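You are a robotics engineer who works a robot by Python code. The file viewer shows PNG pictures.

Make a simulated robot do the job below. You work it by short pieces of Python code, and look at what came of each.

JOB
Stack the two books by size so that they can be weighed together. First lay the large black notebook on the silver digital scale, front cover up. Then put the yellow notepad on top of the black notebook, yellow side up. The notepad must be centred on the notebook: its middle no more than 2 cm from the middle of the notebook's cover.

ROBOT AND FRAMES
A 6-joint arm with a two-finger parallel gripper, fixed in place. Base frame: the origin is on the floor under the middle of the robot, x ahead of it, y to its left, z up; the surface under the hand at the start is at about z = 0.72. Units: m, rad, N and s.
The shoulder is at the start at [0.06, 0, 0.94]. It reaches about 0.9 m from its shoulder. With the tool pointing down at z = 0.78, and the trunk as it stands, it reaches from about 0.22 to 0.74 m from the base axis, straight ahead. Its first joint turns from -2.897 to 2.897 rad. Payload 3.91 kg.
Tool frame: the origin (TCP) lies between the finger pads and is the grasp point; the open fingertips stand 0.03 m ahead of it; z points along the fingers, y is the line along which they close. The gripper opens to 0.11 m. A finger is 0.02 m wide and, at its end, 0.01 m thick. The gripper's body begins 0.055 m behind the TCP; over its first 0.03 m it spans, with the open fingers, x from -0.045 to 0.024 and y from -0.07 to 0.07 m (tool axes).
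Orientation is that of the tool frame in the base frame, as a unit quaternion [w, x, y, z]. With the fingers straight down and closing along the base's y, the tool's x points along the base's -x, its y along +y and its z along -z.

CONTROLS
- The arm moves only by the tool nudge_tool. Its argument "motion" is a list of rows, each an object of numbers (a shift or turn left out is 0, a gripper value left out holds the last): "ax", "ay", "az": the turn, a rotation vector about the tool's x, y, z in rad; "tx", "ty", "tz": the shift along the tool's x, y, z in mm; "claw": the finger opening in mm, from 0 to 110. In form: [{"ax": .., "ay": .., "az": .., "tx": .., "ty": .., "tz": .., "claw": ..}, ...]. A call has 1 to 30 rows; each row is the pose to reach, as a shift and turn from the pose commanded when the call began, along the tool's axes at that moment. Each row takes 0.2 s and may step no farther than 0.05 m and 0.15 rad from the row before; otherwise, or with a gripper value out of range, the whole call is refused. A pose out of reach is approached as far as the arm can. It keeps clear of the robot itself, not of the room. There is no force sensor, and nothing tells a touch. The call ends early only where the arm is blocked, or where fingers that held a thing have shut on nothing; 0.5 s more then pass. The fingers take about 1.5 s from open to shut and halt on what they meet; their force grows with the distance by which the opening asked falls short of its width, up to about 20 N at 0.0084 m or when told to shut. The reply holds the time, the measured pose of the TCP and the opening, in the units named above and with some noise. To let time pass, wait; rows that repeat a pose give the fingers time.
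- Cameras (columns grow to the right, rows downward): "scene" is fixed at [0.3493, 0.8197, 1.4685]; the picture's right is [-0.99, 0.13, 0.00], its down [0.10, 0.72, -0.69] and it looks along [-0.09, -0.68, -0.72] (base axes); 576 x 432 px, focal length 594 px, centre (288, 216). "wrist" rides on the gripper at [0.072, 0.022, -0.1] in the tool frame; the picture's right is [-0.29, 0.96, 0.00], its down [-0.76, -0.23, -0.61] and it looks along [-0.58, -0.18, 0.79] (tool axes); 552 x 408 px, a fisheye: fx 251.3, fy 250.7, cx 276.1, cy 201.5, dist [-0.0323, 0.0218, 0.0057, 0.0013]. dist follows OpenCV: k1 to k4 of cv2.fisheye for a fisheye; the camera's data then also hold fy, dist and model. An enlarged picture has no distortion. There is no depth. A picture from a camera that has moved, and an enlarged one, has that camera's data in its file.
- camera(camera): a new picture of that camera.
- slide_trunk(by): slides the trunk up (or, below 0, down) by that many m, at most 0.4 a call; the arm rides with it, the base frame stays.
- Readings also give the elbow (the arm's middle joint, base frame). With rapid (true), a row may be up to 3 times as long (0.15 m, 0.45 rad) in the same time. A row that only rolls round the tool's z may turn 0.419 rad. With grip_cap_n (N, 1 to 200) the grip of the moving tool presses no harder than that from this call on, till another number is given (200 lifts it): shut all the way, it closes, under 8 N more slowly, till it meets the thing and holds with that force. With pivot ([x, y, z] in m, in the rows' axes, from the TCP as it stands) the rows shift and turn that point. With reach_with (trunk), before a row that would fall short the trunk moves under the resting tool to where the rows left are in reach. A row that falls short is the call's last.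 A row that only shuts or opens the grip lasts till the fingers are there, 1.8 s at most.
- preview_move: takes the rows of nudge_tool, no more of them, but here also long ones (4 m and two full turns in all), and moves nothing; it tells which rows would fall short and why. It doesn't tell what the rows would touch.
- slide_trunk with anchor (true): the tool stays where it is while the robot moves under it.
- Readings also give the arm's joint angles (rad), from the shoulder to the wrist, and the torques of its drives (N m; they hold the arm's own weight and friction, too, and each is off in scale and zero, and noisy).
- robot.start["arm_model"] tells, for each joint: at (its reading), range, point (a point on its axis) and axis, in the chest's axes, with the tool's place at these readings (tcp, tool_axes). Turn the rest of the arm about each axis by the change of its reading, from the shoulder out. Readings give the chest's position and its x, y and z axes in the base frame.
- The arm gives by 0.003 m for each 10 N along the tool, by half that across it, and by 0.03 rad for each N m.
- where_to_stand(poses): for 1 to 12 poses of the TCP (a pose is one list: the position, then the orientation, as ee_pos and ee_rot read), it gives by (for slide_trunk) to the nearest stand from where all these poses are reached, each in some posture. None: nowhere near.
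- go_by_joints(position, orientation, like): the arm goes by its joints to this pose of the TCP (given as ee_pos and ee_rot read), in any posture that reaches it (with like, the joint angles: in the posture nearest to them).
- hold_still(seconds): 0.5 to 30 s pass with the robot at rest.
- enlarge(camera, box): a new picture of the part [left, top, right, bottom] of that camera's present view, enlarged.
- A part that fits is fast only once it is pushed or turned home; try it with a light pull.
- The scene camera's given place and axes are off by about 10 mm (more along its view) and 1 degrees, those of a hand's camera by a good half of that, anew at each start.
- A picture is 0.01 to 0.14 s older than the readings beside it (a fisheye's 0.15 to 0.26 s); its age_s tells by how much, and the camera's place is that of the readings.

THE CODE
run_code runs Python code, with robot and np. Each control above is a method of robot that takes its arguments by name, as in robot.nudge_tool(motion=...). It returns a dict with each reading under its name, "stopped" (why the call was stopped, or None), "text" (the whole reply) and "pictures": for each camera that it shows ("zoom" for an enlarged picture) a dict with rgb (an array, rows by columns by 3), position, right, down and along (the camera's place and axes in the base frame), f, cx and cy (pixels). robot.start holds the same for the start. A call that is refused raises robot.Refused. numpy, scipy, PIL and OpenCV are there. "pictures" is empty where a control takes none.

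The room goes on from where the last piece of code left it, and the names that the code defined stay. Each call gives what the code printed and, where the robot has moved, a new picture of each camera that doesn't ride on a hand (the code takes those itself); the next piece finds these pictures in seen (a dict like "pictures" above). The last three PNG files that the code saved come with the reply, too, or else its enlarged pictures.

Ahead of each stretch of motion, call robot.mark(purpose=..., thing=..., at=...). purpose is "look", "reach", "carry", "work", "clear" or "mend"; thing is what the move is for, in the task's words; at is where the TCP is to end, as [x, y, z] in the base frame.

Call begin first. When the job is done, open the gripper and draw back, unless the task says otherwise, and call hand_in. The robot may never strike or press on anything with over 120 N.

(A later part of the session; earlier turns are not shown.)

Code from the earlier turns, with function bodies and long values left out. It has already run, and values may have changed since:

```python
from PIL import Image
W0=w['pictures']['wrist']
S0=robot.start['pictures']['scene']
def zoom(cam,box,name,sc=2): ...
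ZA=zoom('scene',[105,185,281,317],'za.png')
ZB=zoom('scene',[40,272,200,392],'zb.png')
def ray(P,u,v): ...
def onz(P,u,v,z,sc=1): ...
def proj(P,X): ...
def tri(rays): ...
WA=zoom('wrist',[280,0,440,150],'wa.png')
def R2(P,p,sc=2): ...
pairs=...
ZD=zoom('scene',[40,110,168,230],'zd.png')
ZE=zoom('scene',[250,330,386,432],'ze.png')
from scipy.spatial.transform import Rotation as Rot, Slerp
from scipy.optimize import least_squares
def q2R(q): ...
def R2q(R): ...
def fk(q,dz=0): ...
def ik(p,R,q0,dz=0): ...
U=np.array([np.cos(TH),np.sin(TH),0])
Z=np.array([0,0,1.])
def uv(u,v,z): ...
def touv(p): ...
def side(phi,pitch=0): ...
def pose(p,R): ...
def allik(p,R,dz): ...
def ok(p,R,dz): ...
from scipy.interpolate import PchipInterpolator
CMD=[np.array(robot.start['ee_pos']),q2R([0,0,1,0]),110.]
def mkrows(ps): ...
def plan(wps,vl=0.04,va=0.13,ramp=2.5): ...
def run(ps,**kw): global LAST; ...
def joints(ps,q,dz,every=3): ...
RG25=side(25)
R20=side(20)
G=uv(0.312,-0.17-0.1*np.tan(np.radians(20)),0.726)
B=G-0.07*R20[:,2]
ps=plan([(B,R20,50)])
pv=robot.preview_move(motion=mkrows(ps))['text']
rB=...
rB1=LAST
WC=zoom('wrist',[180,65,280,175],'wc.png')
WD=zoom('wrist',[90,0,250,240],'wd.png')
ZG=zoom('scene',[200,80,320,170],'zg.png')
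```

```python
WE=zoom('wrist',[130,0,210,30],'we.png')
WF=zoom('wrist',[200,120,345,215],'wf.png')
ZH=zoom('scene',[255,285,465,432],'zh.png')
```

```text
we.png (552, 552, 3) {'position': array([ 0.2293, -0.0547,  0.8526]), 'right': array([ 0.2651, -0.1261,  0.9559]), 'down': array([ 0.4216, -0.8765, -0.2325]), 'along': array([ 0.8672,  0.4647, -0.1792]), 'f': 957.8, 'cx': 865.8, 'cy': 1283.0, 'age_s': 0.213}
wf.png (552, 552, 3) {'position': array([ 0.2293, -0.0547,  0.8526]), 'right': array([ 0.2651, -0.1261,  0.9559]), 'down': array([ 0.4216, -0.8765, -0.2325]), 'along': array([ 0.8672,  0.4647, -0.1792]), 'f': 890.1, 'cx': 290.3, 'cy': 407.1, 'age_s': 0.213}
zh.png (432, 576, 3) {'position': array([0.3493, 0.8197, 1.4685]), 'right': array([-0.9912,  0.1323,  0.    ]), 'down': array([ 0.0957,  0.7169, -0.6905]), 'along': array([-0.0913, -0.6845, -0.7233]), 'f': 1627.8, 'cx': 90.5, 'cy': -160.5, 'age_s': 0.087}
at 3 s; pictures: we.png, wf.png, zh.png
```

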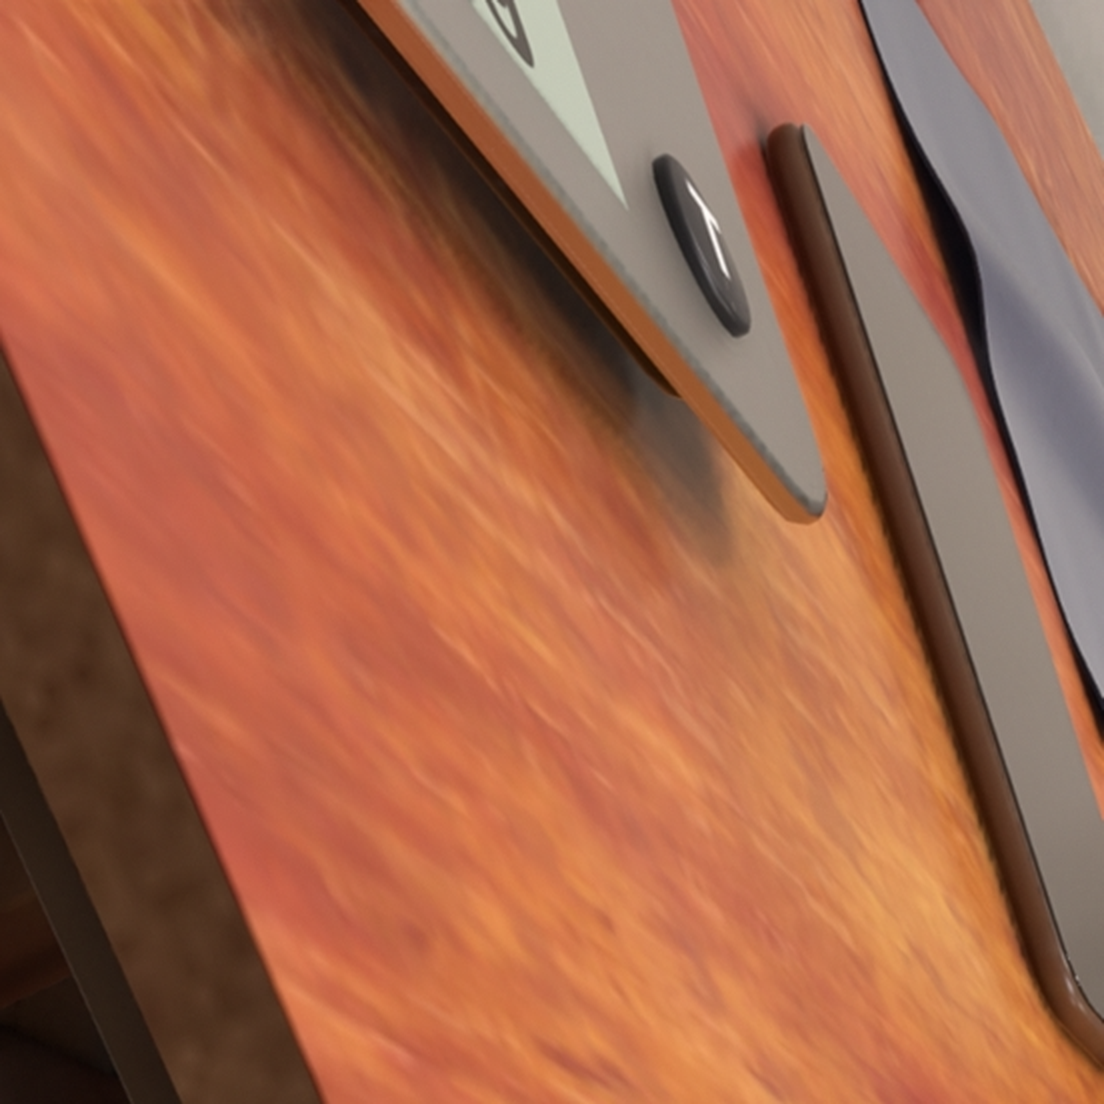

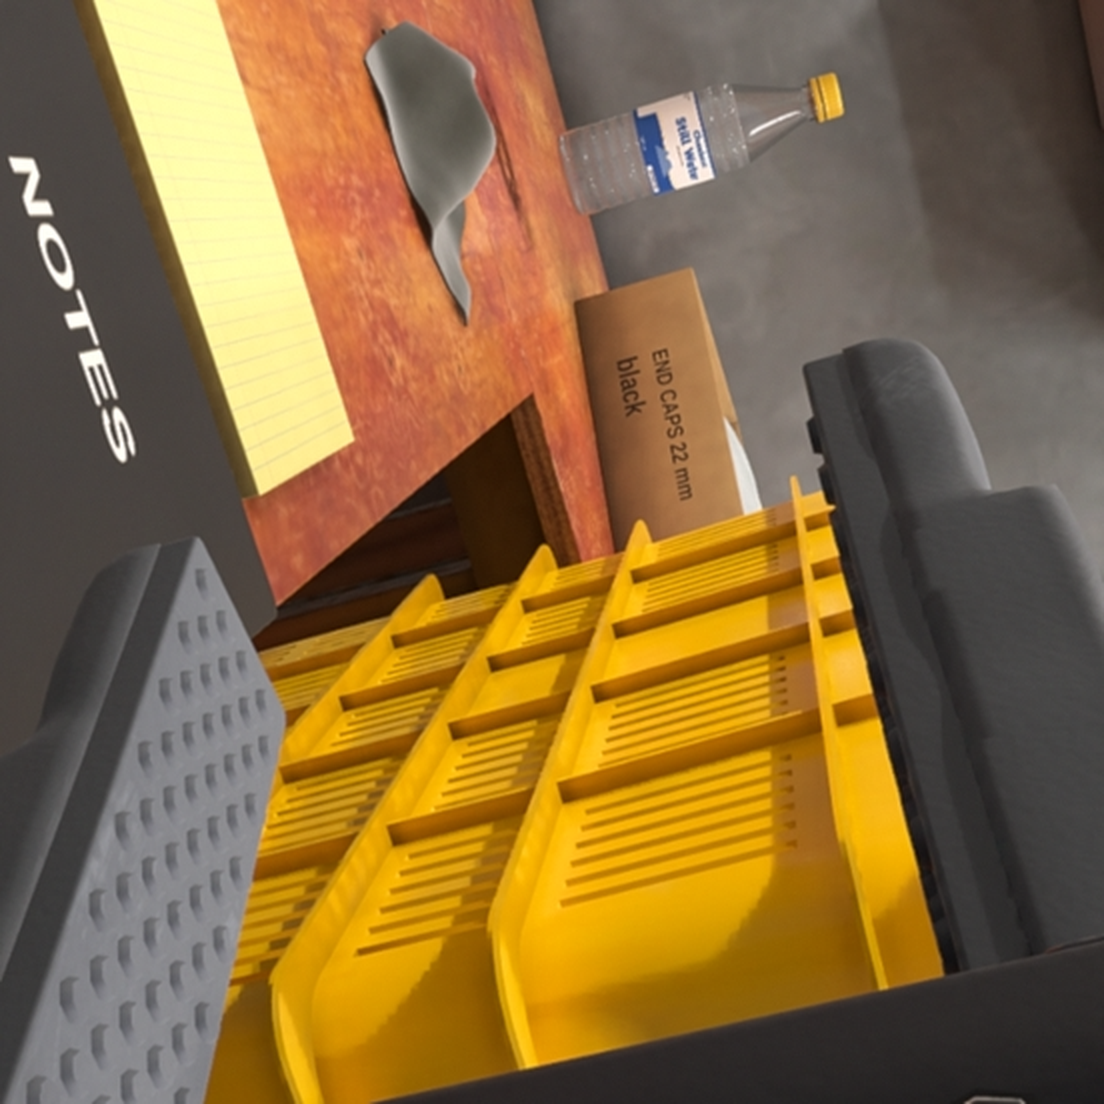

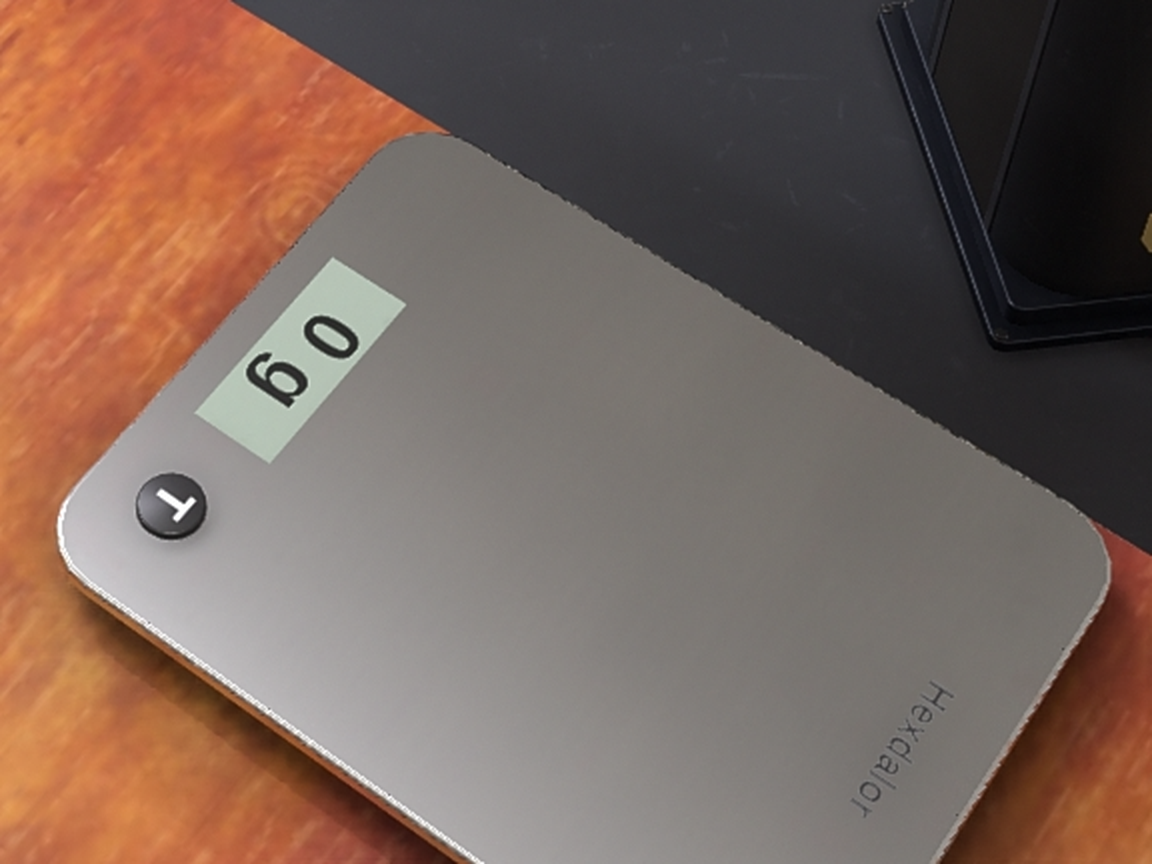

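```python
def corr(P,d):
    M=np.c_[P['right'],P['down'],P['along']];M2=M@Rot.from_rotvec(d[3:]).as_matrix()
    Q={k:v for k,v in P.items()};Q['position']=np.array(P['position'])+M@d[:3];Q['right'],Q['down'],Q['along']=M2.T;return Q
def isS(P): return abs(P['position'][2]-1.4685)<1e-3
OBS=[]
for k,v in pairs.items():
    for P,p in v: OBS.append((k,P,p,4 if k.startswith('nb') else 2))
OBS+=[('pd0',WC,(631,955),2),('pd1',WC,(378,190),2),('pd2',WC,(547,279),2),('pdb1',WC,(416,313),2),('pdb2',WC,(577,377),2),('pd3',WC,(739,892),2),('pd3',ZB,(122,404),2),
('N',WC,(346,570),2),('nb2',WD,(494,497),4),('nb2',ZA,(1078,293),4),('nb1',WD,(735,1043),5),
('ds0',WE,(628,210),2),('ds0',ZE,(343,167),2),('T',WE,(708,233),5),('T',ZE,(307,307),3),
('pd1b',WC,(340,204),2),('pd1b',ZB,(1006,456),2),('pd1b',WA,(458,366),2)]
def ee(r): return np.array(r['ee_pos']),q2R(r['ee_rot']),r['gripper_width']
E0=ee(robot.start);E1=ee(rB1)
FOBS=[(E1,1,-1,WF,(198,535),4),(E1,-1,-1,WF,(287,718),4),(E1,1,1,WF,(803,364),4),(E1,1,-1,ZG,(312,792),3),(E1,-1,-1,ZG,(205,772),3),(E1,1,1,ZG,(286,556),3),(E1,-1,1,ZG,(180,535),3),
(E0,1,-1,W0,(366,353),3),(E0,-1,-1,W0,(391,396),3),(E0,1,1,W0,(711,257),3),(E0,1,-1,ZD,(698,367),3)]
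GROUPS=[['pd0','pd1','pd2','pd3','pdb1','pdb2'],['nb0','nb1','nb2','nb3','N']]
def ba(verbose=True):
    global DS,DW,PT,FG
    names=sorted({o[0] for o in OBS})
    X0=np.array([tri([R2(o[1],o[2]) for o in OBS if o[0]==n])[0] for n in names])
    keys=sorted({tuple(o[1]['position']) for o in OBS if not isS(o[1])});nk=len(keys)
    def f(x):
        ds,dw,fg=x[:6],x[6:12],x[12:15];pk=x[15:15+6*nk].reshape(-1,6);X=dict(zip(names,x[15+6*nk:].reshape(-1,3)));r=[]
        for n,P,p,s in OBS:
            d=ds if isS(P) else dw+pk[keys.index(tuple(P['position']))]
            r+=list((proj(corr(P,d),X[n])*2-p)/s)
        for E,sx,sy,P,p,s in FOBS:
            Y=E[0]+E[1]@np.array([sx*(0.01+fg[0]),sy*(E[2]/2+fg[1]),0.03+fg[2]])
            r+=list((proj(corr(P,ds if isS(P) else dw),Y)*2-p)/s)
        for g in GROUPS:
            zz=np.array([X[n][2] for n in g]);r+=list((zz-zz.mean())/0.0004)
        r+=list(ds/[.01,.01,.02,.017,.017,.017])+list(dw/[.005,.005,.008,.01,.01,.01])+list(fg/0.001)+list((pk/[.0004,.0004,.0004,.0015,.0015,.0015]).ravel())
        return np.array(r)
    s=least_squares(f,np.r_[np.zeros(15+6*nk),X0.ravel()],x_scale=0.01)
    x=s.x;DS,DW,FG=x[:6],x[6:12],x[12:15];PT=dict(zip(names,x[15+6*nk:].reshape(-1,3)))
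    sd=np.sqrt(np.diag(np.linalg.inv(s.jac.T@s.jac)))
    print('cost',s.cost,len(s.fun)-len(x),'DS',DS,'DW',DW,'FG',FG)
    for i,n in enumerate(names): print(n,PT[n],'uv',touv(PT[n]),sd[15+6*nk+3*i:][:3])
    rr=s.fun[:2*(len(OBS)+len(FOBS))].reshape(-1,2)
    print([(i,(OBS[i][0] if i<len(OBS) else 'F'),r.round(1)) for i,r in enumerate(rr) if np.abs(r).max()>1.5])
ba()
def C(P): return corr(P,DS if isS(P) else DW)
for a,b in [('pd0','pd1'),('pd1','pd2'),('pdb1','pdb2'),('pd0','pd3'),('nb0','nb1'),('nb0','nb3')]: print(a,b,np.linalg.norm(PT[a]-PT[b]))
zt=PT['pd1b'][2];zs=PT['ds0'][2]
print('edgeA',[touv(onz(C(P),*p,zt,2)) for P,p in [(ZA,(987,425)),(ZA,(1150,523)),(ZH,(232,0)),(ZH,(1150,553)),(WD,(548,490)),(WD,(340,0))]])
print('scale',[touv(onz(C(ZH),*p,zs,2)) for p in [(500,160),(1050,493),(350,180),(100,457),(120,605),(480,860),(1090,612),(945,860),(406,304),(270,463),(205,520)]])
```

```text
cost 20.884008067140858 63 DS [ 0.0075 -0.0044  0.0066  0.0078 -0.0063 -0.0083] DW [ 0.004   0.0001 -0.0027 -0.004   0.0027 -0.0019] FG [-0.0001  0.001   0.0003]
N [0.4254 0.2012 0.7319] uv [ 0.4447 -0.1539  0.7319] [0.0006 0.0007 0.0006]
T [0.291  0.3981 0.7404] uv [0.4864 0.0808 0.7404] [0.0012 0.0015 0.0011]
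ds0 [0.2823 0.3718 0.7383] uv [0.4618 0.0682 0.7383] [0.0012 0.0013 0.0009]
nb0 [0.5402 0.1787 0.7317] uv [ 0.511  -0.2503  0.7317] [0.0011 0.0013 0.0008]
nb1 [0.3929 0.0291 0.7316] uv [ 0.3011 -0.2541  0.7316] [0.0008 0.0013 0.0007]
nb2 [0.2892 0.1329 0.7316] uv [ 0.2996 -0.1074  0.7316] [0.0009 0.0012 0.0007]
nb3 [0.4355 0.2816 0.7317] uv [ 0.5082 -0.1035  0.7317] [0.001  0.0011 0.0008]
pd0 [0.5429 0.2133 0.7269] uv [ 0.5371 -0.2275  0.7269] [0.0008 0.0008 0.0008]
pd1 [0.4387 0.3173 0.7273] uv [ 0.5355 -0.0803  0.7273] [0.0008 0.0009 0.0009]
pd1b [0.4388 0.3169 0.7197] uv [ 0.5352 -0.0806  0.7197] [0.0009 0.0009 0.0009]
pd2 [0.5124 0.3912 0.7269] uv [ 0.6398 -0.079   0.7269] [0.0011 0.0012 0.0009]
pd3 [0.6169 0.2873 0.7268] uv [ 0.6418 -0.2264  0.7268] [0.0012 0.0012 0.0009]
pdb1 [0.4538 0.3017 0.7271] uv [ 0.5353 -0.102   0.7271] [0.0008 0.0009 0.0008]
pdb2 [0.5278 0.3757 0.7269] uv [ 0.6399 -0.1009  0.7269] [0.0011 0.0012 0.0009]
[(27, 'nb2', array([-1.7, -0.6])), (44, 'F', array([1.2, 2.1])), (45, 'F', array([0.3, 2.3]))]
pd0 pd1 0.1472166302004546
pd1 pd2 0.10437979948905049
pdb1 pdb2 0.10462965110434388
pd0 pd3 0.10464411634545968
nb0 nb1 0.20991711520063905
nb0 nb3 0.146833368809096
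edgeA [array([ 0.3403, -0.1017,  0.7197]), array([ 0.3394, -0.0492,  0.7197]), array([ 0.3382, -0.0159,  0.7197]), array([0.3334, 0.2758, 0.7197]), array([ 0.34  , -0.0905,  0.7197]), array([0.3394, 0.0162, 0.7197])]
scale [array([0.3481, 0.0843, 0.7383]), array([0.3458, 0.2502, 0.7383]), array([0.379 , 0.0563, 0.7383]), array([0.4868, 0.0574, 0.7383]), array([0.5153, 0.0873, 0.7383]), array([0.5131, 0.1929, 0.7383]), array([0.369 , 0.2734, 0.7383]), array([0.4461, 0.2767, 0.7383]), array([0.4016, 0.0913, 0.7383]), array([0.4613, 0.0921, 0.7383]), array([0.4842, 0.0892, 0.7383])]
at 3 s; pictures: none, as the robot has not moved
```

```python
G=uv(0.3025,-0.2163,0.7257)
robot.mark(purpose='reach',thing='large black notebook',at=[float(a) for a in G])
r=robot.slide_trunk(by=-0.375,anchor=True);print(r['text'],r['stopped']);LAST=r
DZNOW=r['chest position'][2]-0.9395
print(DZNOW,(np.array(r['ee_pos'])-CMD[0])*1000)
```

```text
time: 9.4
ee_pos: [0.3362, 0.0072, 0.8326]
ee_rot: [0.155, 0.157, 0.69, 0.689]
gripper_width: 0.0507
joint angles: [0.759, -0.098, 0.0, 1.857, 1.506, 1.88, -0.199]
joint torques: [0.25, -2.8, 0.11, -5.78, 1.14, 0.17, -0.02]
elbow: [0.0138, 0.0455, 0.9258]
trunk travel left (down, up): [-0.005, 0.585]
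chest position: [0.0007, 0.0002, 0.5652]
chest axes: [[1.0, 0.0, 0.0001], [0.0, 1.0, -0.0004], [-0.0001, 0.0004, 1.0]] None
-0.37429999999999997 [-0.8779 -0.5017  2.6   ]
at 9 s; pictures: scene
```

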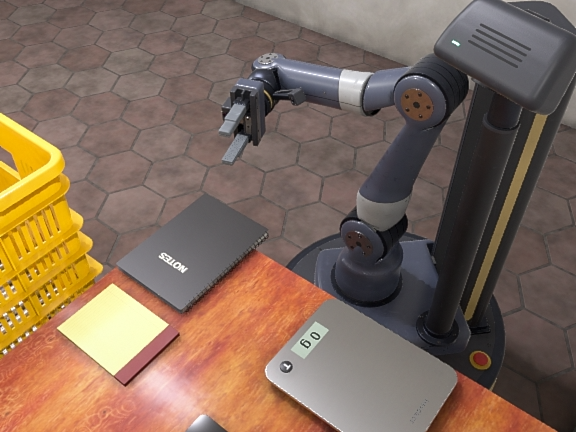

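```python
H=uv(0.3115,0.145,0.7443)
vs=np.arange(-0.22,0.16,0.03);print(vs)
for z in (0.77,0.82):
  for phi in (20,35,50):
    for ug in (0.31,0.35,0.39):
        print(z,phi,ug,''.join(' #' if ok(uv(ug,v,z),side(phi),DZNOW) else ' .' for v in vs))
print([ok(H-k*R20[:,2],R20,DZNOW) for k in (0,.02,.04,.05,.06,.07)])
print([ok(H-.05*R20[:,2]+k*Z,R20,DZNOW) for k in (0,.02,.04,.06,.1,.15)])
wp=[(G-0.05*R20[:,2],R20,50),(G,R20,50),(G+0.05*Z,R20,50)]+[(G+(H-G)*s+0.05*Z,R20,50) for s in np.linspace(.1,1,10)]+[(H,R20,50),(H-.05*R20[:,2],R20,50),(H-.05*R20[:,2]+.08*Z,R20,50)]
print(robot.preview_move(motion=mkrows(wp))['text'])
joints(wp,LAST['joint angles'],DZNOW,1)
```

```text
[-0.22 -0.19 -0.16 -0.13 -0.1  -0.07 -0.04 -0.01  0.02  0.05  0.08  0.11  0.14]
0.77 20 0.31  # # # . . . . . . # # # #
0.77 20 0.35  # # # # . . . . . # # # #
0.77 20 0.39  # # # # # . . . . # # # #
0.77 35 0.31  # # # # # . . . . . # # #
0.77 35 0.35  # # # # # # . . . . # # #
0.77 35 0.39  # # # # # # # # . . # # #
0.77 50 0.31  . # # # # # # . . . . # #
0.77 50 0.35  # # # # # # # # # . . # #
0.77 50 0.39  # # # # # # # # # # # # #
0.82 20 0.31  # # . . . . . . . # # # #
0.82 20 0.35  # # # . . . . . . # # # #
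0.82 20 0.39  # # # # . . . . . # # # #
0.82 35 0.31  # # # # . . . . . . # # #
0.82 35 0.35  # # # # # . . . . . # # #
0.82 35 0.39  # # # # # # . . . . # # #
0.82 50 0.31  . # # # # # . . . . . # #
0.82 50 0.35  # # # # # # # # . . . # #
0.82 50 0.39  # # # # # # # # # # # # #
[True, True, True, False, False, False]
[False, True, True, True, True, True]
would fall short: row 5, 6, 7, 8, 9, 10, 11, 12, 13, 14, 15, 16 (row 5: the arm would meet the robot's body; short by 0.016 m and 0.0 rad; another posture of the arm reaches the last pose; with reach_with the robot looks for a place from which the rows are in reach)
0 [ 0.256 -0.233  0.726] [ 0.72  0.06  0.    2.07  1.42  1.8  -0.58] 0.0 elbow [0.055 0.004 0.93 ] wrist uv [ 0.063 -0.304  0.726]
1 [ 0.302 -0.216  0.726] [ 0.53  0.04  0.    2.09  1.53  1.64 -0.56] 0.0 elbow [0.046 0.007 0.929] wrist uv [ 0.11  -0.286  0.726]
2 [ 0.302 -0.216  0.776] [ 0.53 -0.05  0.    2.    1.54  1.65 -0.37] 0.0 elbow [0.018 0.024 0.926] wrist uv [ 0.11  -0.286  0.776]
3 [ 0.303 -0.18   0.778] [ 0.48 -0.16  0.    2.08  1.56  1.6  -0.34] 0.0 elbow [-0.018  0.04   0.919] wrist uv [ 0.111 -0.25   0.777]
4 [ 0.304 -0.144  0.779] [ 0.41 -0.28  0.    2.14  1.58  1.54 -0.3 ] 0.0 elbow [-0.057  0.051  0.906] wrist uv [ 0.112 -0.214  0.779]
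5 [ 0.305 -0.108  0.781] [ 0.32 -0.4   0.    2.2   1.6   1.45 -0.24] 0.0 elbow [-0.099  0.052  0.889] wrist uv [ 0.113 -0.178  0.781]
6 [ 0.306 -0.072  0.783] [ 0.18 -0.52  0.    2.25  1.61  1.3  -0.17] 0.0 elbow [-0.142  0.035  0.866] wrist uv [ 0.113 -0.142  0.783]
7 [ 0.307 -0.036  0.785] [-0.06 -0.63  0.    2.28  1.61  1.07 -0.09] 0.0 elbow [-0.176 -0.014  0.842] wrist uv [ 0.114 -0.106  0.785]
8 [0.308 0.    0.787] [-0.42 -0.7   0.    2.29  1.59  0.7  -0.03] 0.0 elbow [-0.175 -0.107  0.822] wrist uv [ 0.115 -0.07   0.787]
9 [0.309 0.037 0.789] [-0.9  -0.72  0.    2.29  1.57  0.22  0.  ] 0.0 elbow [-0.101 -0.207  0.818] wrist uv [ 0.116 -0.033  0.789]
10 [0.31  0.073 0.791] [-1.33 -0.66  0.    2.27  1.4  -0.21  0.18] 0.0 elbow [ 0.001 -0.241  0.833] wrist uv [0.117 0.003 0.791]
11 [0.311 0.109 0.792] [-1.6  -0.57  0.    2.24  1.38 -0.49  0.21] 0.0 elbow [ 0.068 -0.221  0.856] wrist uv [0.118 0.039 0.792]
12 [0.312 0.145 0.794] [-1.77 -0.45  0.    2.19  1.36 -0.67  0.27] 0.0 elbow [ 0.098 -0.183  0.878] wrist uv [0.119 0.075 0.794]
13 [0.312 0.145 0.744] [-1.77 -0.38  0.    2.31  1.14 -0.73  0.56] 0.0 elbow [ 0.094 -0.161  0.891] wrist uv [0.119 0.075 0.744]
14 [0.265 0.128 0.744] [-2.07 -0.53  0.    2.37  1.38 -0.97  0.33] 0.0 elbow [ 0.161 -0.186  0.862] wrist uv [0.072 0.058 0.744]
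15 [0.265 0.128 0.824] [-2.07 -0.61  0.    2.15  1.59 -0.94 -0.03] 0.0 elbow [ 0.171 -0.205  0.847] wrist uv [0.072 0.058 0.824]
at 9 s; pictures: scene
```

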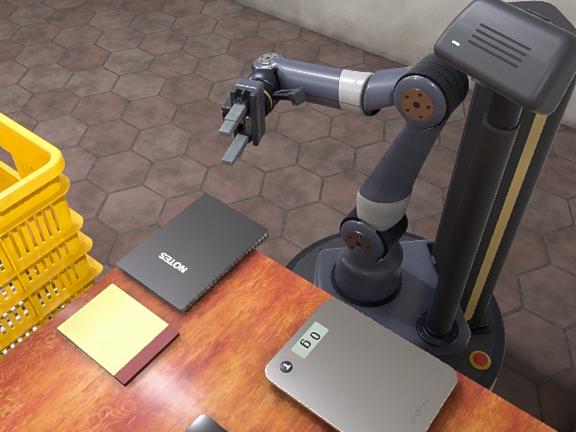

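```python
SH=np.array([0.0602,0,0])
def wp_(beta,rho,z,phi=20):
    R=side(phi);b=np.radians(beta);w=SH+[rho*np.cos(b),rho*np.sin(b),z];return w+0.205*R[:,2],R
bs=np.arange(-40,121,10);print(bs)
for z in (0.745,0.80,0.85):
    for rho in (0.11,0.13,0.15,0.18,0.21,0.24,0.27,0.30,0.33):
        print(z,rho,'\t',''.join(' #' if ok(*wp_(b,rho,z),DZNOW) else ' .' for b in bs))
```

```text
[-40 -30 -20 -10   0  10  20  30  40  50  60  70  80  90 100 110 120]
0.745 0.11 	  . . . . . . . . . # # # # # # # #
0.745 0.13 	  . . . . . . . . . # # # # # # # .
0.745 0.15 	  . . . . . . . . . # # # # # # # .
0.745 0.18 	  . # . . # . . # # # # # # # # . .
0.745 0.21 	  # # # # # # # # # # # # # # # . .
0.745 0.24 	  # # # # # # # # # # # # # # # . .
0.745 0.27 	  # # # # # # # # # # # # # # # . .
0.745 0.3 	  # # # # # # # # # # # # # # # . .
0.745 0.33 	  # # # # # # # # # # # # # # # . .
0.8 0.11 	  # # . . . . . . . # # # # # # # #
0.8 0.13 	  . . . . . . . . . # # # # # # # .
0.8 0.15 	  . . . . . . . . . # # # # # # # .
0.8 0.18 	  . . . . . . . . . # # # # # # . .
0.8 0.21 	  # # # # # # # # # # # # # # # . .
0.8 0.24 	  # # # # # # # # # # # # # # # . .
0.8 0.27 	  # # # # # # # # # # # # # # # . .
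0.8 0.3 	  # # # # # # # # # # # # # # # . .
0.8 0.33 	  # # # # # # # # # # # # # # # . .
0.85 0.11 	  # # . . . . . . . # # # # # # # #
0.85 0.13 	  # . . . . . . . . # # # # # # # .
0.85 0.15 	  # . . . . . . . . # # # # # # # .
0.85 0.18 	  . . . . . . . . . # # # # # # . .
0.85 0.21 	  . . . . . . . . # # # # # # # . .
0.85 0.24 	  # # # # # # # # # # # # # # # . .
0.85 0.27 	  # # # # # # # # # # # # # # # . .
0.85 0.3 	  # # # # # # # # # # # # # # # . .
0.85 0.33 	  # # # # # # # # # # # # # # # . .
at 9 s; pictures: scene
```

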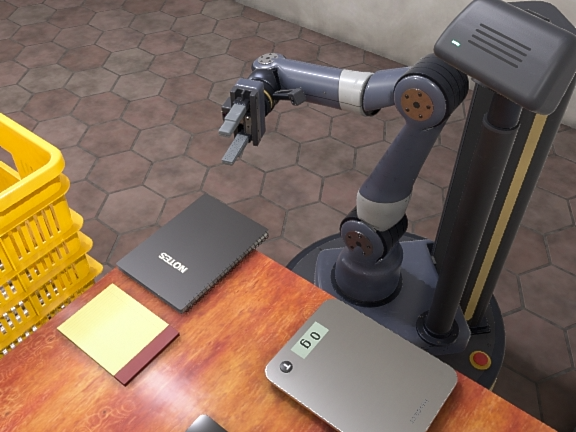

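```python
def zlevel(rho):
    def f(x):
        q=np.array([-np.radians(64.4),x[0],0,x[1],np.pi/2,0,0]);P,Q,pts=fk(q,DZNOW)
        return [np.hypot(pts[5][0]-SH[0],pts[5][1])-rho,Q[2,2]]
    x=least_squares(f,[-.4,2]).x;q=np.array([-np.radians(64.4),x[0],0,x[1],np.pi/2,0,0]);return fk(q,DZNOW)[0][2],x
print(fk(LAST['joint angles'],DZNOW)[0],LAST['ee_pos'])
for rho in (.14,.15,.16):print(rho,zlevel(rho))
def carrywps(c,Hh):
    return [(*wp_(-10,.245,.815),c),(*wp_(20,.238,.83),c),(*wp_(40,.215,.843),c),(*wp_(52,.18,.85),c),(*wp_(64.4,.155,zlevel(.155)[0]),c),(*wp_(82,.142,.835),c),(Hh,R20,c)]
save=list(CMD)
CMD[:]=[G+0.04*Z,R20,50]
cp=plan(carrywps(50,H+0.04*Z),vl=0.028,ramp=2)
CMD[:]=save
print(len(cp))
wp=[(G-0.05*R20[:,2],R20,50),(G,R20,50),(G+0.04*Z,R20,50)]+cp+[(H,R20,50),(H-.04*R20[:,2],R20,50)]
print(robot.preview_move(motion=mkrows(wp))['text'])
joints(wp,LAST['joint angles'],DZNOW,1)
```

```text
[0.3366 0.0061 0.8308] [0.3362, 0.0072, 0.8326]
0.14 (np.float64(0.8427225388356766), array([-0.4827,  2.0545]))
0.15 (np.float64(0.8488514152142124), array([-0.4506,  2.0223]))
0.16 (np.float64(0.854550843856856), array([-0.419 ,  1.9908]))
22
every row is in reach
0 [ 0.256 -0.233  0.726] [ 0.72  0.06  0.    2.07  1.42  1.8  -0.58] 0.0 elbow [0.055 0.004 0.93 ] wrist uv [ 0.063 -0.304  0.726]
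1 [ 0.302 -0.216  0.726] [ 0.53  0.04  0.    2.09  1.53  1.64 -0.56] 0.0 elbow [0.046 0.007 0.929] wrist uv [ 0.11  -0.286  0.726]
2 [ 0.302 -0.216  0.766] [ 0.53 -0.04  0.    2.02  1.54  1.64 -0.41] 0.0 elbow [0.023 0.021 0.927] wrist uv [ 0.11  -0.286  0.766]
3 [ 0.308 -0.214  0.77 ] [ 0.51 -0.05  0.    2.01  1.55  1.63 -0.4 ] 0.0 elbow [0.02  0.022 0.927] wrist uv [ 0.115 -0.285  0.77 ]
4 [ 0.323 -0.208  0.781] [ 0.44 -0.07  0.    1.99  1.57  1.57 -0.35] 0.0 elbow [0.012 0.022 0.926] wrist uv [ 0.13  -0.279  0.781]
5 [ 0.343 -0.198  0.796] [ 0.35 -0.09  0.    1.96  1.6   1.48 -0.3 ] 0.0 elbow [0.002 0.021 0.924] wrist uv [ 0.15  -0.268  0.796]
6 [ 0.362 -0.185  0.808] [ 0.26 -0.11  0.    1.94  1.62  1.39 -0.26] 0.0 elbow [-0.007  0.017  0.923] wrist uv [ 0.17  -0.255  0.808]
7 [ 0.381 -0.168  0.816] [ 0.15 -0.13  0.    1.93  1.64  1.29 -0.24] 0.0 elbow [-0.015  0.011  0.921] wrist uv [ 0.189 -0.238  0.816]
8 [ 0.399 -0.148  0.82 ] [ 0.05 -0.15  0.    1.93  1.66  1.18 -0.23] 0.0 elbow [-0.022  0.003  0.92 ] wrist uv [ 0.206 -0.218  0.82 ]
9 [ 0.415 -0.128  0.823] [-0.07 -0.16  0.    1.93  1.68  1.07 -0.23] 0.0 elbow [-0.025 -0.006  0.919] wrist uv [ 0.223 -0.198  0.823]
10 [ 0.431 -0.106  0.825] [-0.18 -0.16  0.    1.92  1.71  0.96 -0.24] 0.0 elbow [-0.026 -0.016  0.919] wrist uv [ 0.238 -0.176  0.825]
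11 [ 0.445 -0.083  0.828] [-0.29 -0.16  0.    1.92  1.73  0.85 -0.25] 0.0 elbow [-0.023 -0.026  0.919] wrist uv [ 0.252 -0.154  0.828]
12 [ 0.457 -0.06   0.832] [-0.4  -0.16  0.    1.91  1.76  0.74 -0.26] 0.0 elbow [-0.021 -0.035  0.919] wrist uv [ 0.264 -0.13   0.832]
13 [ 0.46  -0.034  0.836] [-0.51 -0.18  0.    1.91  1.79  0.63 -0.27] 0.0 elbow [-0.022 -0.047  0.917] wrist uv [ 0.268 -0.104  0.836]
14 [ 0.458 -0.007  0.84 ] [-0.62 -0.21  0.    1.91  1.81  0.52 -0.27] 0.0 elbow [-0.023 -0.061  0.915] wrist uv [ 0.266 -0.077  0.84 ]
15 [0.447 0.016 0.844] [-0.72 -0.25  0.    1.93  1.82  0.41 -0.27] 0.0 elbow [-0.029 -0.08   0.909] wrist uv [ 0.254 -0.054  0.844]
16 [0.429 0.036 0.848] [-0.82 -0.31  0.    1.95  1.8   0.31 -0.24] 0.0 elbow [-0.034 -0.102  0.902] wrist uv [ 0.237 -0.034  0.848]
17 [0.411 0.055 0.85 ] [-0.93 -0.36  0.    1.97  1.78  0.2  -0.21] 0.0 elbow [-0.033 -0.127  0.894] wrist uv [ 0.218 -0.015  0.85 ]
18 [0.391 0.073 0.852] [-1.06 -0.41  0.    2.    1.75  0.06 -0.18] 0.0 elbow [-0.024 -0.153  0.885] wrist uv [0.198 0.002 0.851]
19 [0.371 0.091 0.85 ] [-1.21 -0.45  0.    2.02  1.61 -0.09 -0.04] 0.0 elbow [-0.004 -0.175  0.879] wrist uv [0.179 0.021 0.85 ]
20 [0.354 0.109 0.84 ] [-1.38 -0.47  0.    2.06  1.51 -0.25  0.07] 0.0 elbow [ 0.024 -0.189  0.875] wrist uv [0.162 0.038 0.84 ]
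21 [0.338 0.124 0.825] [-1.53 -0.47  0.    2.1   1.44 -0.41  0.14] 0.0 elbow [ 0.053 -0.193  0.875] wrist uv [0.145 0.054 0.825]
22 [0.324 0.136 0.806] [-1.67 -0.46  0.    2.16  1.38 -0.55  0.23] 0.0 elbow [ 0.079 -0.19   0.876] wrist uv [0.131 0.066 0.806]
23 [0.314 0.143 0.79 ] [-1.75 -0.45  0.    2.2   1.33 -0.65  0.3 ] 0.0 elbow [ 0.093 -0.183  0.879] wrist uv [0.122 0.073 0.79 ]
24 [0.312 0.145 0.784] [-1.77 -0.44  0.    2.21  1.32 -0.68  0.32] 0.0 elbow [ 0.097 -0.18   0.88 ] wrist uv [0.119 0.075 0.784]
25 [0.312 0.145 0.744] [-1.77 -0.38  0.    2.31  1.14 -0.73  0.56] 0.0 elbow [ 0.094 -0.161  0.891] wrist uv [0.119 0.075 0.744]
26 [0.274 0.131 0.744] [-1.99 -0.51  0.    2.36  1.34 -0.9   0.37] 0.0 elbow [ 0.144 -0.186  0.868] wrist uv [0.081 0.061 0.744]
at 9 s; pictures: scene
```

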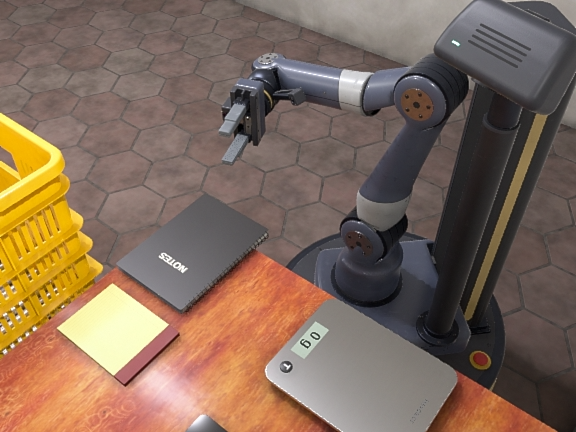

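```python
robot.mark(purpose='reach',thing='large black notebook',at=[float(a) for a in G])
CMD[0]=(CMD[0]+np.array(LAST['ee_pos']))/2
a=R20[:,2]
ps=plan([(G-0.055*a+0.02*Z,R20,46),(G-0.04*a+0.002*Z,R20,44),(G-0.012*a,R20,40)],vl=0.025,ramp=2)
r=run(ps);E2=ee(r)
W2=robot.camera(camera='wrist')['pictures']['wrist']
Image.fromarray(W2['rgb']).resize((1104,816),Image.LANCZOS).save('w2.png')
WG=zoom('wrist',[170,60,340,260],'wg.png')
ZI=zoom('scene',[170,140,300,260],'zi.png')
```

```text
time: 11.3
ee_pos: [0.3609, 0.0443, 0.7253]
ee_rot: [0.155, 0.156, 0.691, 0.688]
gripper_width: 0.0406
joint angles: [0.585, 0.051, 0.0, 2.084, 1.491, 1.688, -0.569]
joint torques: [0.51, -5.16, 0.11, -4.83, 0.92, 0.7, 0.1]
elbow: [0.0512, 0.0058, 0.9329]
joints allow a turn about the tool's z of: [3.491, -2.443]
trunk travel left (down, up): [-0.005, 0.585]
chest position: [0.0007, 0.0002, 0.5653]
chest axes: [[1.0, 0.0, -0.0001], [0.0, 1.0, -0.0003], [0.0001, 0.0003, 1.0]]
stopped None err mm [-1.3801 -1.9857 -0.4   ] rot [0.0045 0.0032 0.0004]
wg.png (552, 552, 3) {'position': array([ 0.2545, -0.0157,  0.7482]), 'right': array([ 0.2632, -0.1203,  0.9573]), 'down': array([ 0.4259, -0.8759, -0.2271]), 'along': array([ 0.8656,  0.4675, -0.1793]), 'f': 583.5, 'cx': 340.4, 'cy': 403.0, 'age_s': 0.206}
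zi.png (432, 576, 3) {'position': array([0.3493, 0.8197, 1.4685]), 'right': array([-0.9912,  0.1323,  0.    ]), 'down': array([ 0.0957,  0.7169, -0.6905]), 'along': array([-0.0913, -0.6845, -0.7233]), 'f': 2136.4, 'cx': 478.8, 'cy': 273.6, 'age_s': 0.079}
at 11 s; pictures: scene, w2.png, wg.png, zi.png
```

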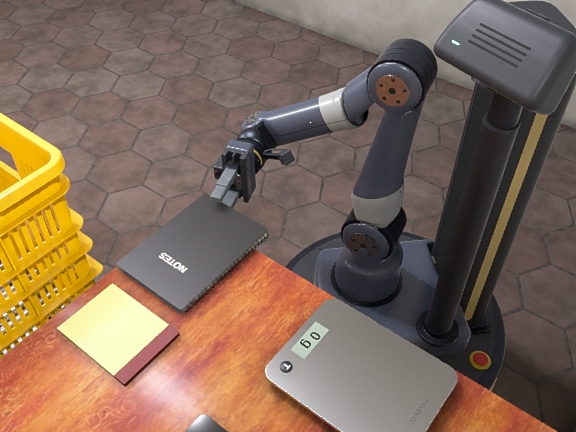

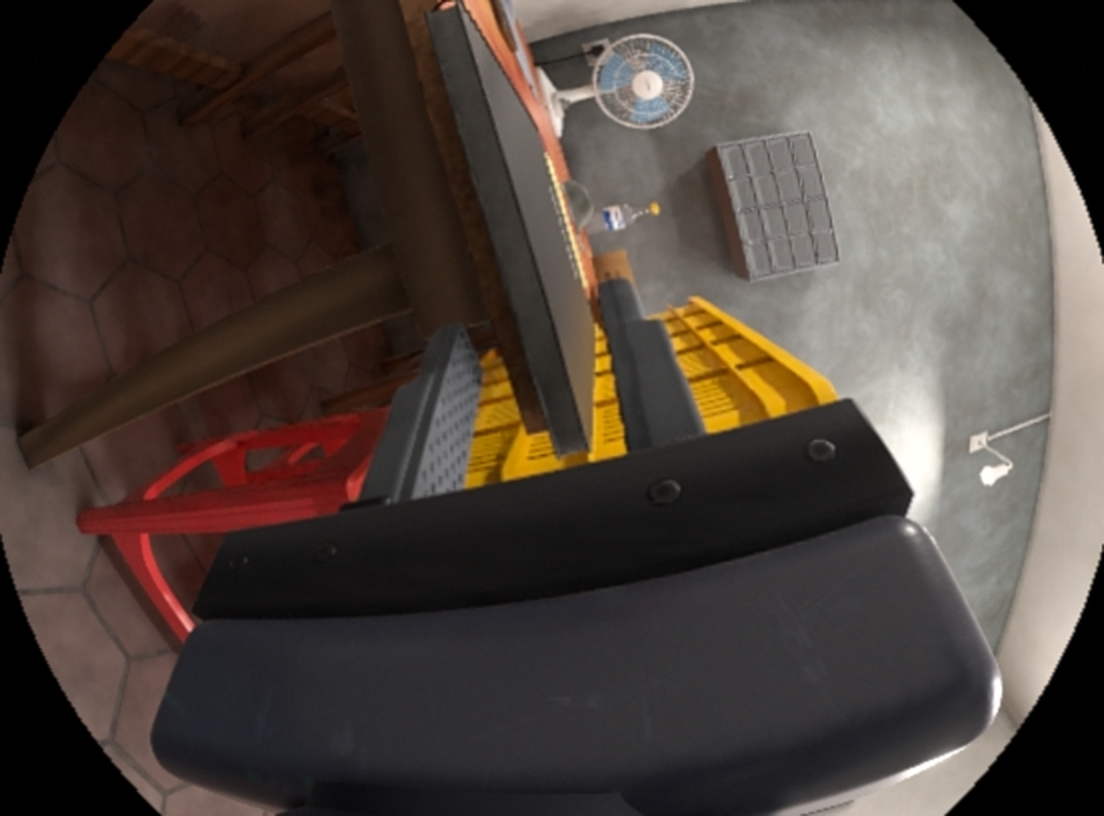

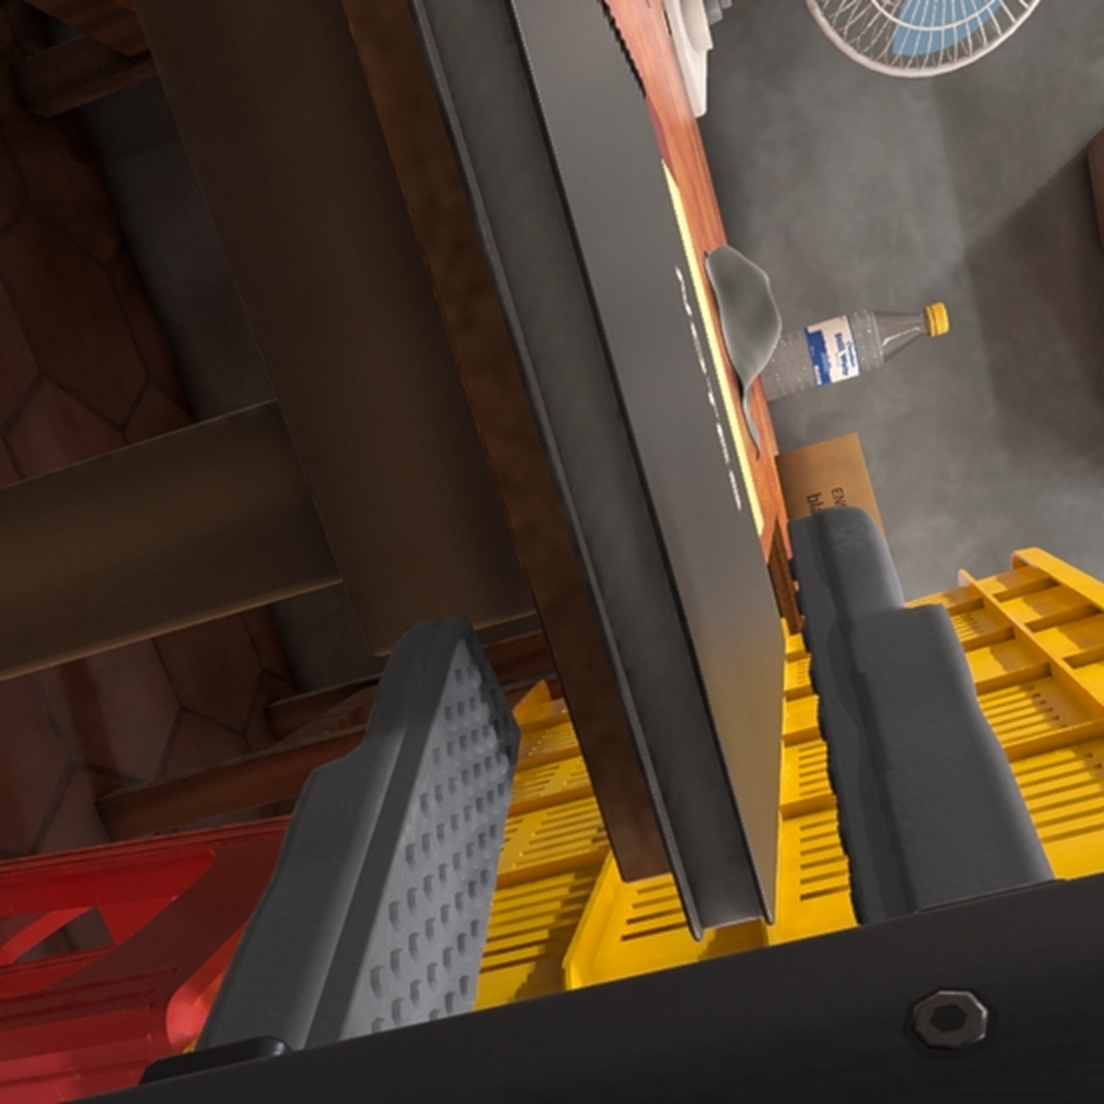

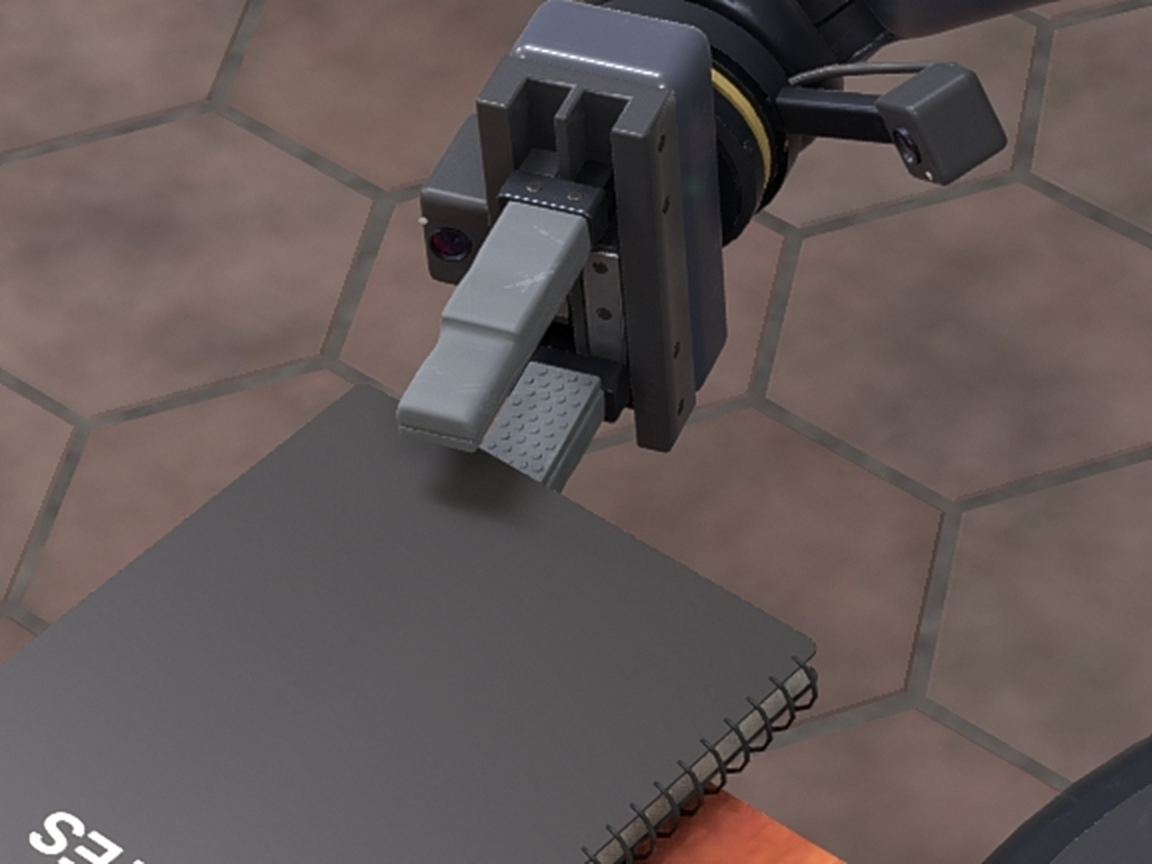

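```python
def onu(P,p,u,sc=2):
    o,d=R2(C(P),p,sc);return touv(o+d*(u-o@U)/(d@U))
for p in [(775,922),(697,938),(660,550),(590,590),(512,0),(412,0)]: print(p,onu(WG,p,0.301))
print('table corner',onu(WG,(624,882),0.342))
print(touv(E2[0]))
for sx in (1,-1): print(proj(C(ZI),E2[0]+E2[1]@[sx*.01,.0213,.0303])*2)
```

```text
(775, 922) [ 0.301  -0.2456  0.7349]
(697, 938) [ 0.301  -0.2456  0.7249]
(660, 550) [ 0.301  -0.1987  0.7335]
(590, 590) [ 0.301  -0.201   0.7245]
(512, 0) [ 0.301  -0.1435  0.7339]
(412, 0) [ 0.301  -0.1405  0.7242]
table corner [ 0.342  -0.2507  0.7074]
[ 0.2888 -0.2209  0.7253]
[479.1211 456.8599]
[402.3343 438.3681]
at 11 s; pictures: none, as the robot has not moved
```

```python
CMD[0]=np.array(LAST['ee_pos'])+[0.0003,0.0005,0]
G=CMD[0]+0.014*a+0.0032*Z;print(touv(G))
robot.mark(purpose='reach',thing='large black notebook',at=[float(x) for x in G])
ps=plan([(G,R20,34)],vl=0.012,ramp=1)+[(G,R20,0)]
r=run(ps);E3=ee(r)
WH=zoom('wrist',[170,60,340,260],'wh.png')
if 0.004<r['gripper_width']<0.016:
    robot.mark(purpose='carry',thing='large black notebook',at=[float(x) for x in H])
    r=run(plan([(G+0.04*Z,R20,0)],vl=0.016,ramp=1.5));E4=ee(r)
    WI=zoom('wrist',[170,60,340,260],'wi.png')
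    ZJ=zoom('scene',[90,130,300,310],'zj.png')
```

```text
[ 0.3026 -0.2159  0.7285]
time: 13.1
ee_pos: [0.3681, 0.0586, 0.7273]
ee_rot: [0.155, 0.156, 0.69, 0.69]
gripper_width: 0.0127
joint angles: [0.524, 0.042, 0.0, 2.087, 1.529, 1.639, -0.559]
joint torques: [0.18, -5.43, 0.43, -5.79, 1.4, 0.79, 0.09]
elbow: [0.0495, 0.0083, 0.9311]
joints allow a turn about the tool's z of: [3.491, -2.443]
trunk travel left (down, up): [-0.005, 0.585]
chest position: [0.0008, 0.0002, 0.5653]
chest axes: [[1.0, 0.0, -0.0001], [0.0, 1.0, -0.0004], [0.0001, 0.0004, 1.0]]
stopped None err mm [ 0.8508  1.1743 -1.2   ] rot [0.0003 0.0035 0.0014]
wh.png (552, 552, 3) {'position': array([ 0.2598, -0.002 ,  0.7498]), 'right': array([ 0.265 , -0.126 ,  0.9559]), 'down': array([ 0.4246, -0.8749, -0.2331]), 'along': array([ 0.8657,  0.4677, -0.1783]), 'f': 583.5, 'cx': 340.4, 'cy': 403.0, 'age_s': 0.226}
time: 14.5
ee_pos: [0.3661, 0.0581, 0.7689]
ee_rot: [0.155, 0.154, 0.69, 0.69]
gripper_width: 0.0127
joint angles: [0.529, -0.038, 0.0, 2.014, 1.538, 1.649, -0.407]
joint torques: [0.54, -4.37, 0.44, -6.21, 2.09, 0.82, 0.05]
elbow: [0.0244, 0.023, 0.9247]
joints allow a turn about the tool's z of: [3.316, -2.618]
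trunk travel left (down, up): [-0.005, 0.585]
chest position: [0.0008, 0.0002, 0.5653]
chest axes: [[1.0, 0.0, -0.0001], [0.0, 1.0, -0.0004], [0.0001, 0.0004, 1.0]]
stopped None err mm [-1.1492  0.6743  0.4   ] rot [-0.0003  0.0062 -0.0014]
wi.png (552, 552, 3) {'position': array([ 0.2591, -0.0017,  0.7908]), 'right': array([ 0.2607, -0.1235,  0.9575]), 'down': array([ 0.4248, -0.8759, -0.2286]), 'along': array([ 0.867 ,  0.4664, -0.1759]), 'f': 583.5, 'cx': 340.4, 'cy': 403.0, 'age_s': 0.229}
zj.png (432, 576, 3) {'position': array([0.3493, 0.8197, 1.4685]), 'right': array([-0.9912,  0.1323,  0.    ]), 'down': array([ 0.0957,  0.7169, -0.6905]), 'along': array([-0.0913, -0.6845, -0.7233]), 'f': 1424.3, 'cx': 511.2, 'cy': 206.4, 'age_s': 0.102}
at 14 s; pictures: scene, wh.png, wi.png, zj.png
```

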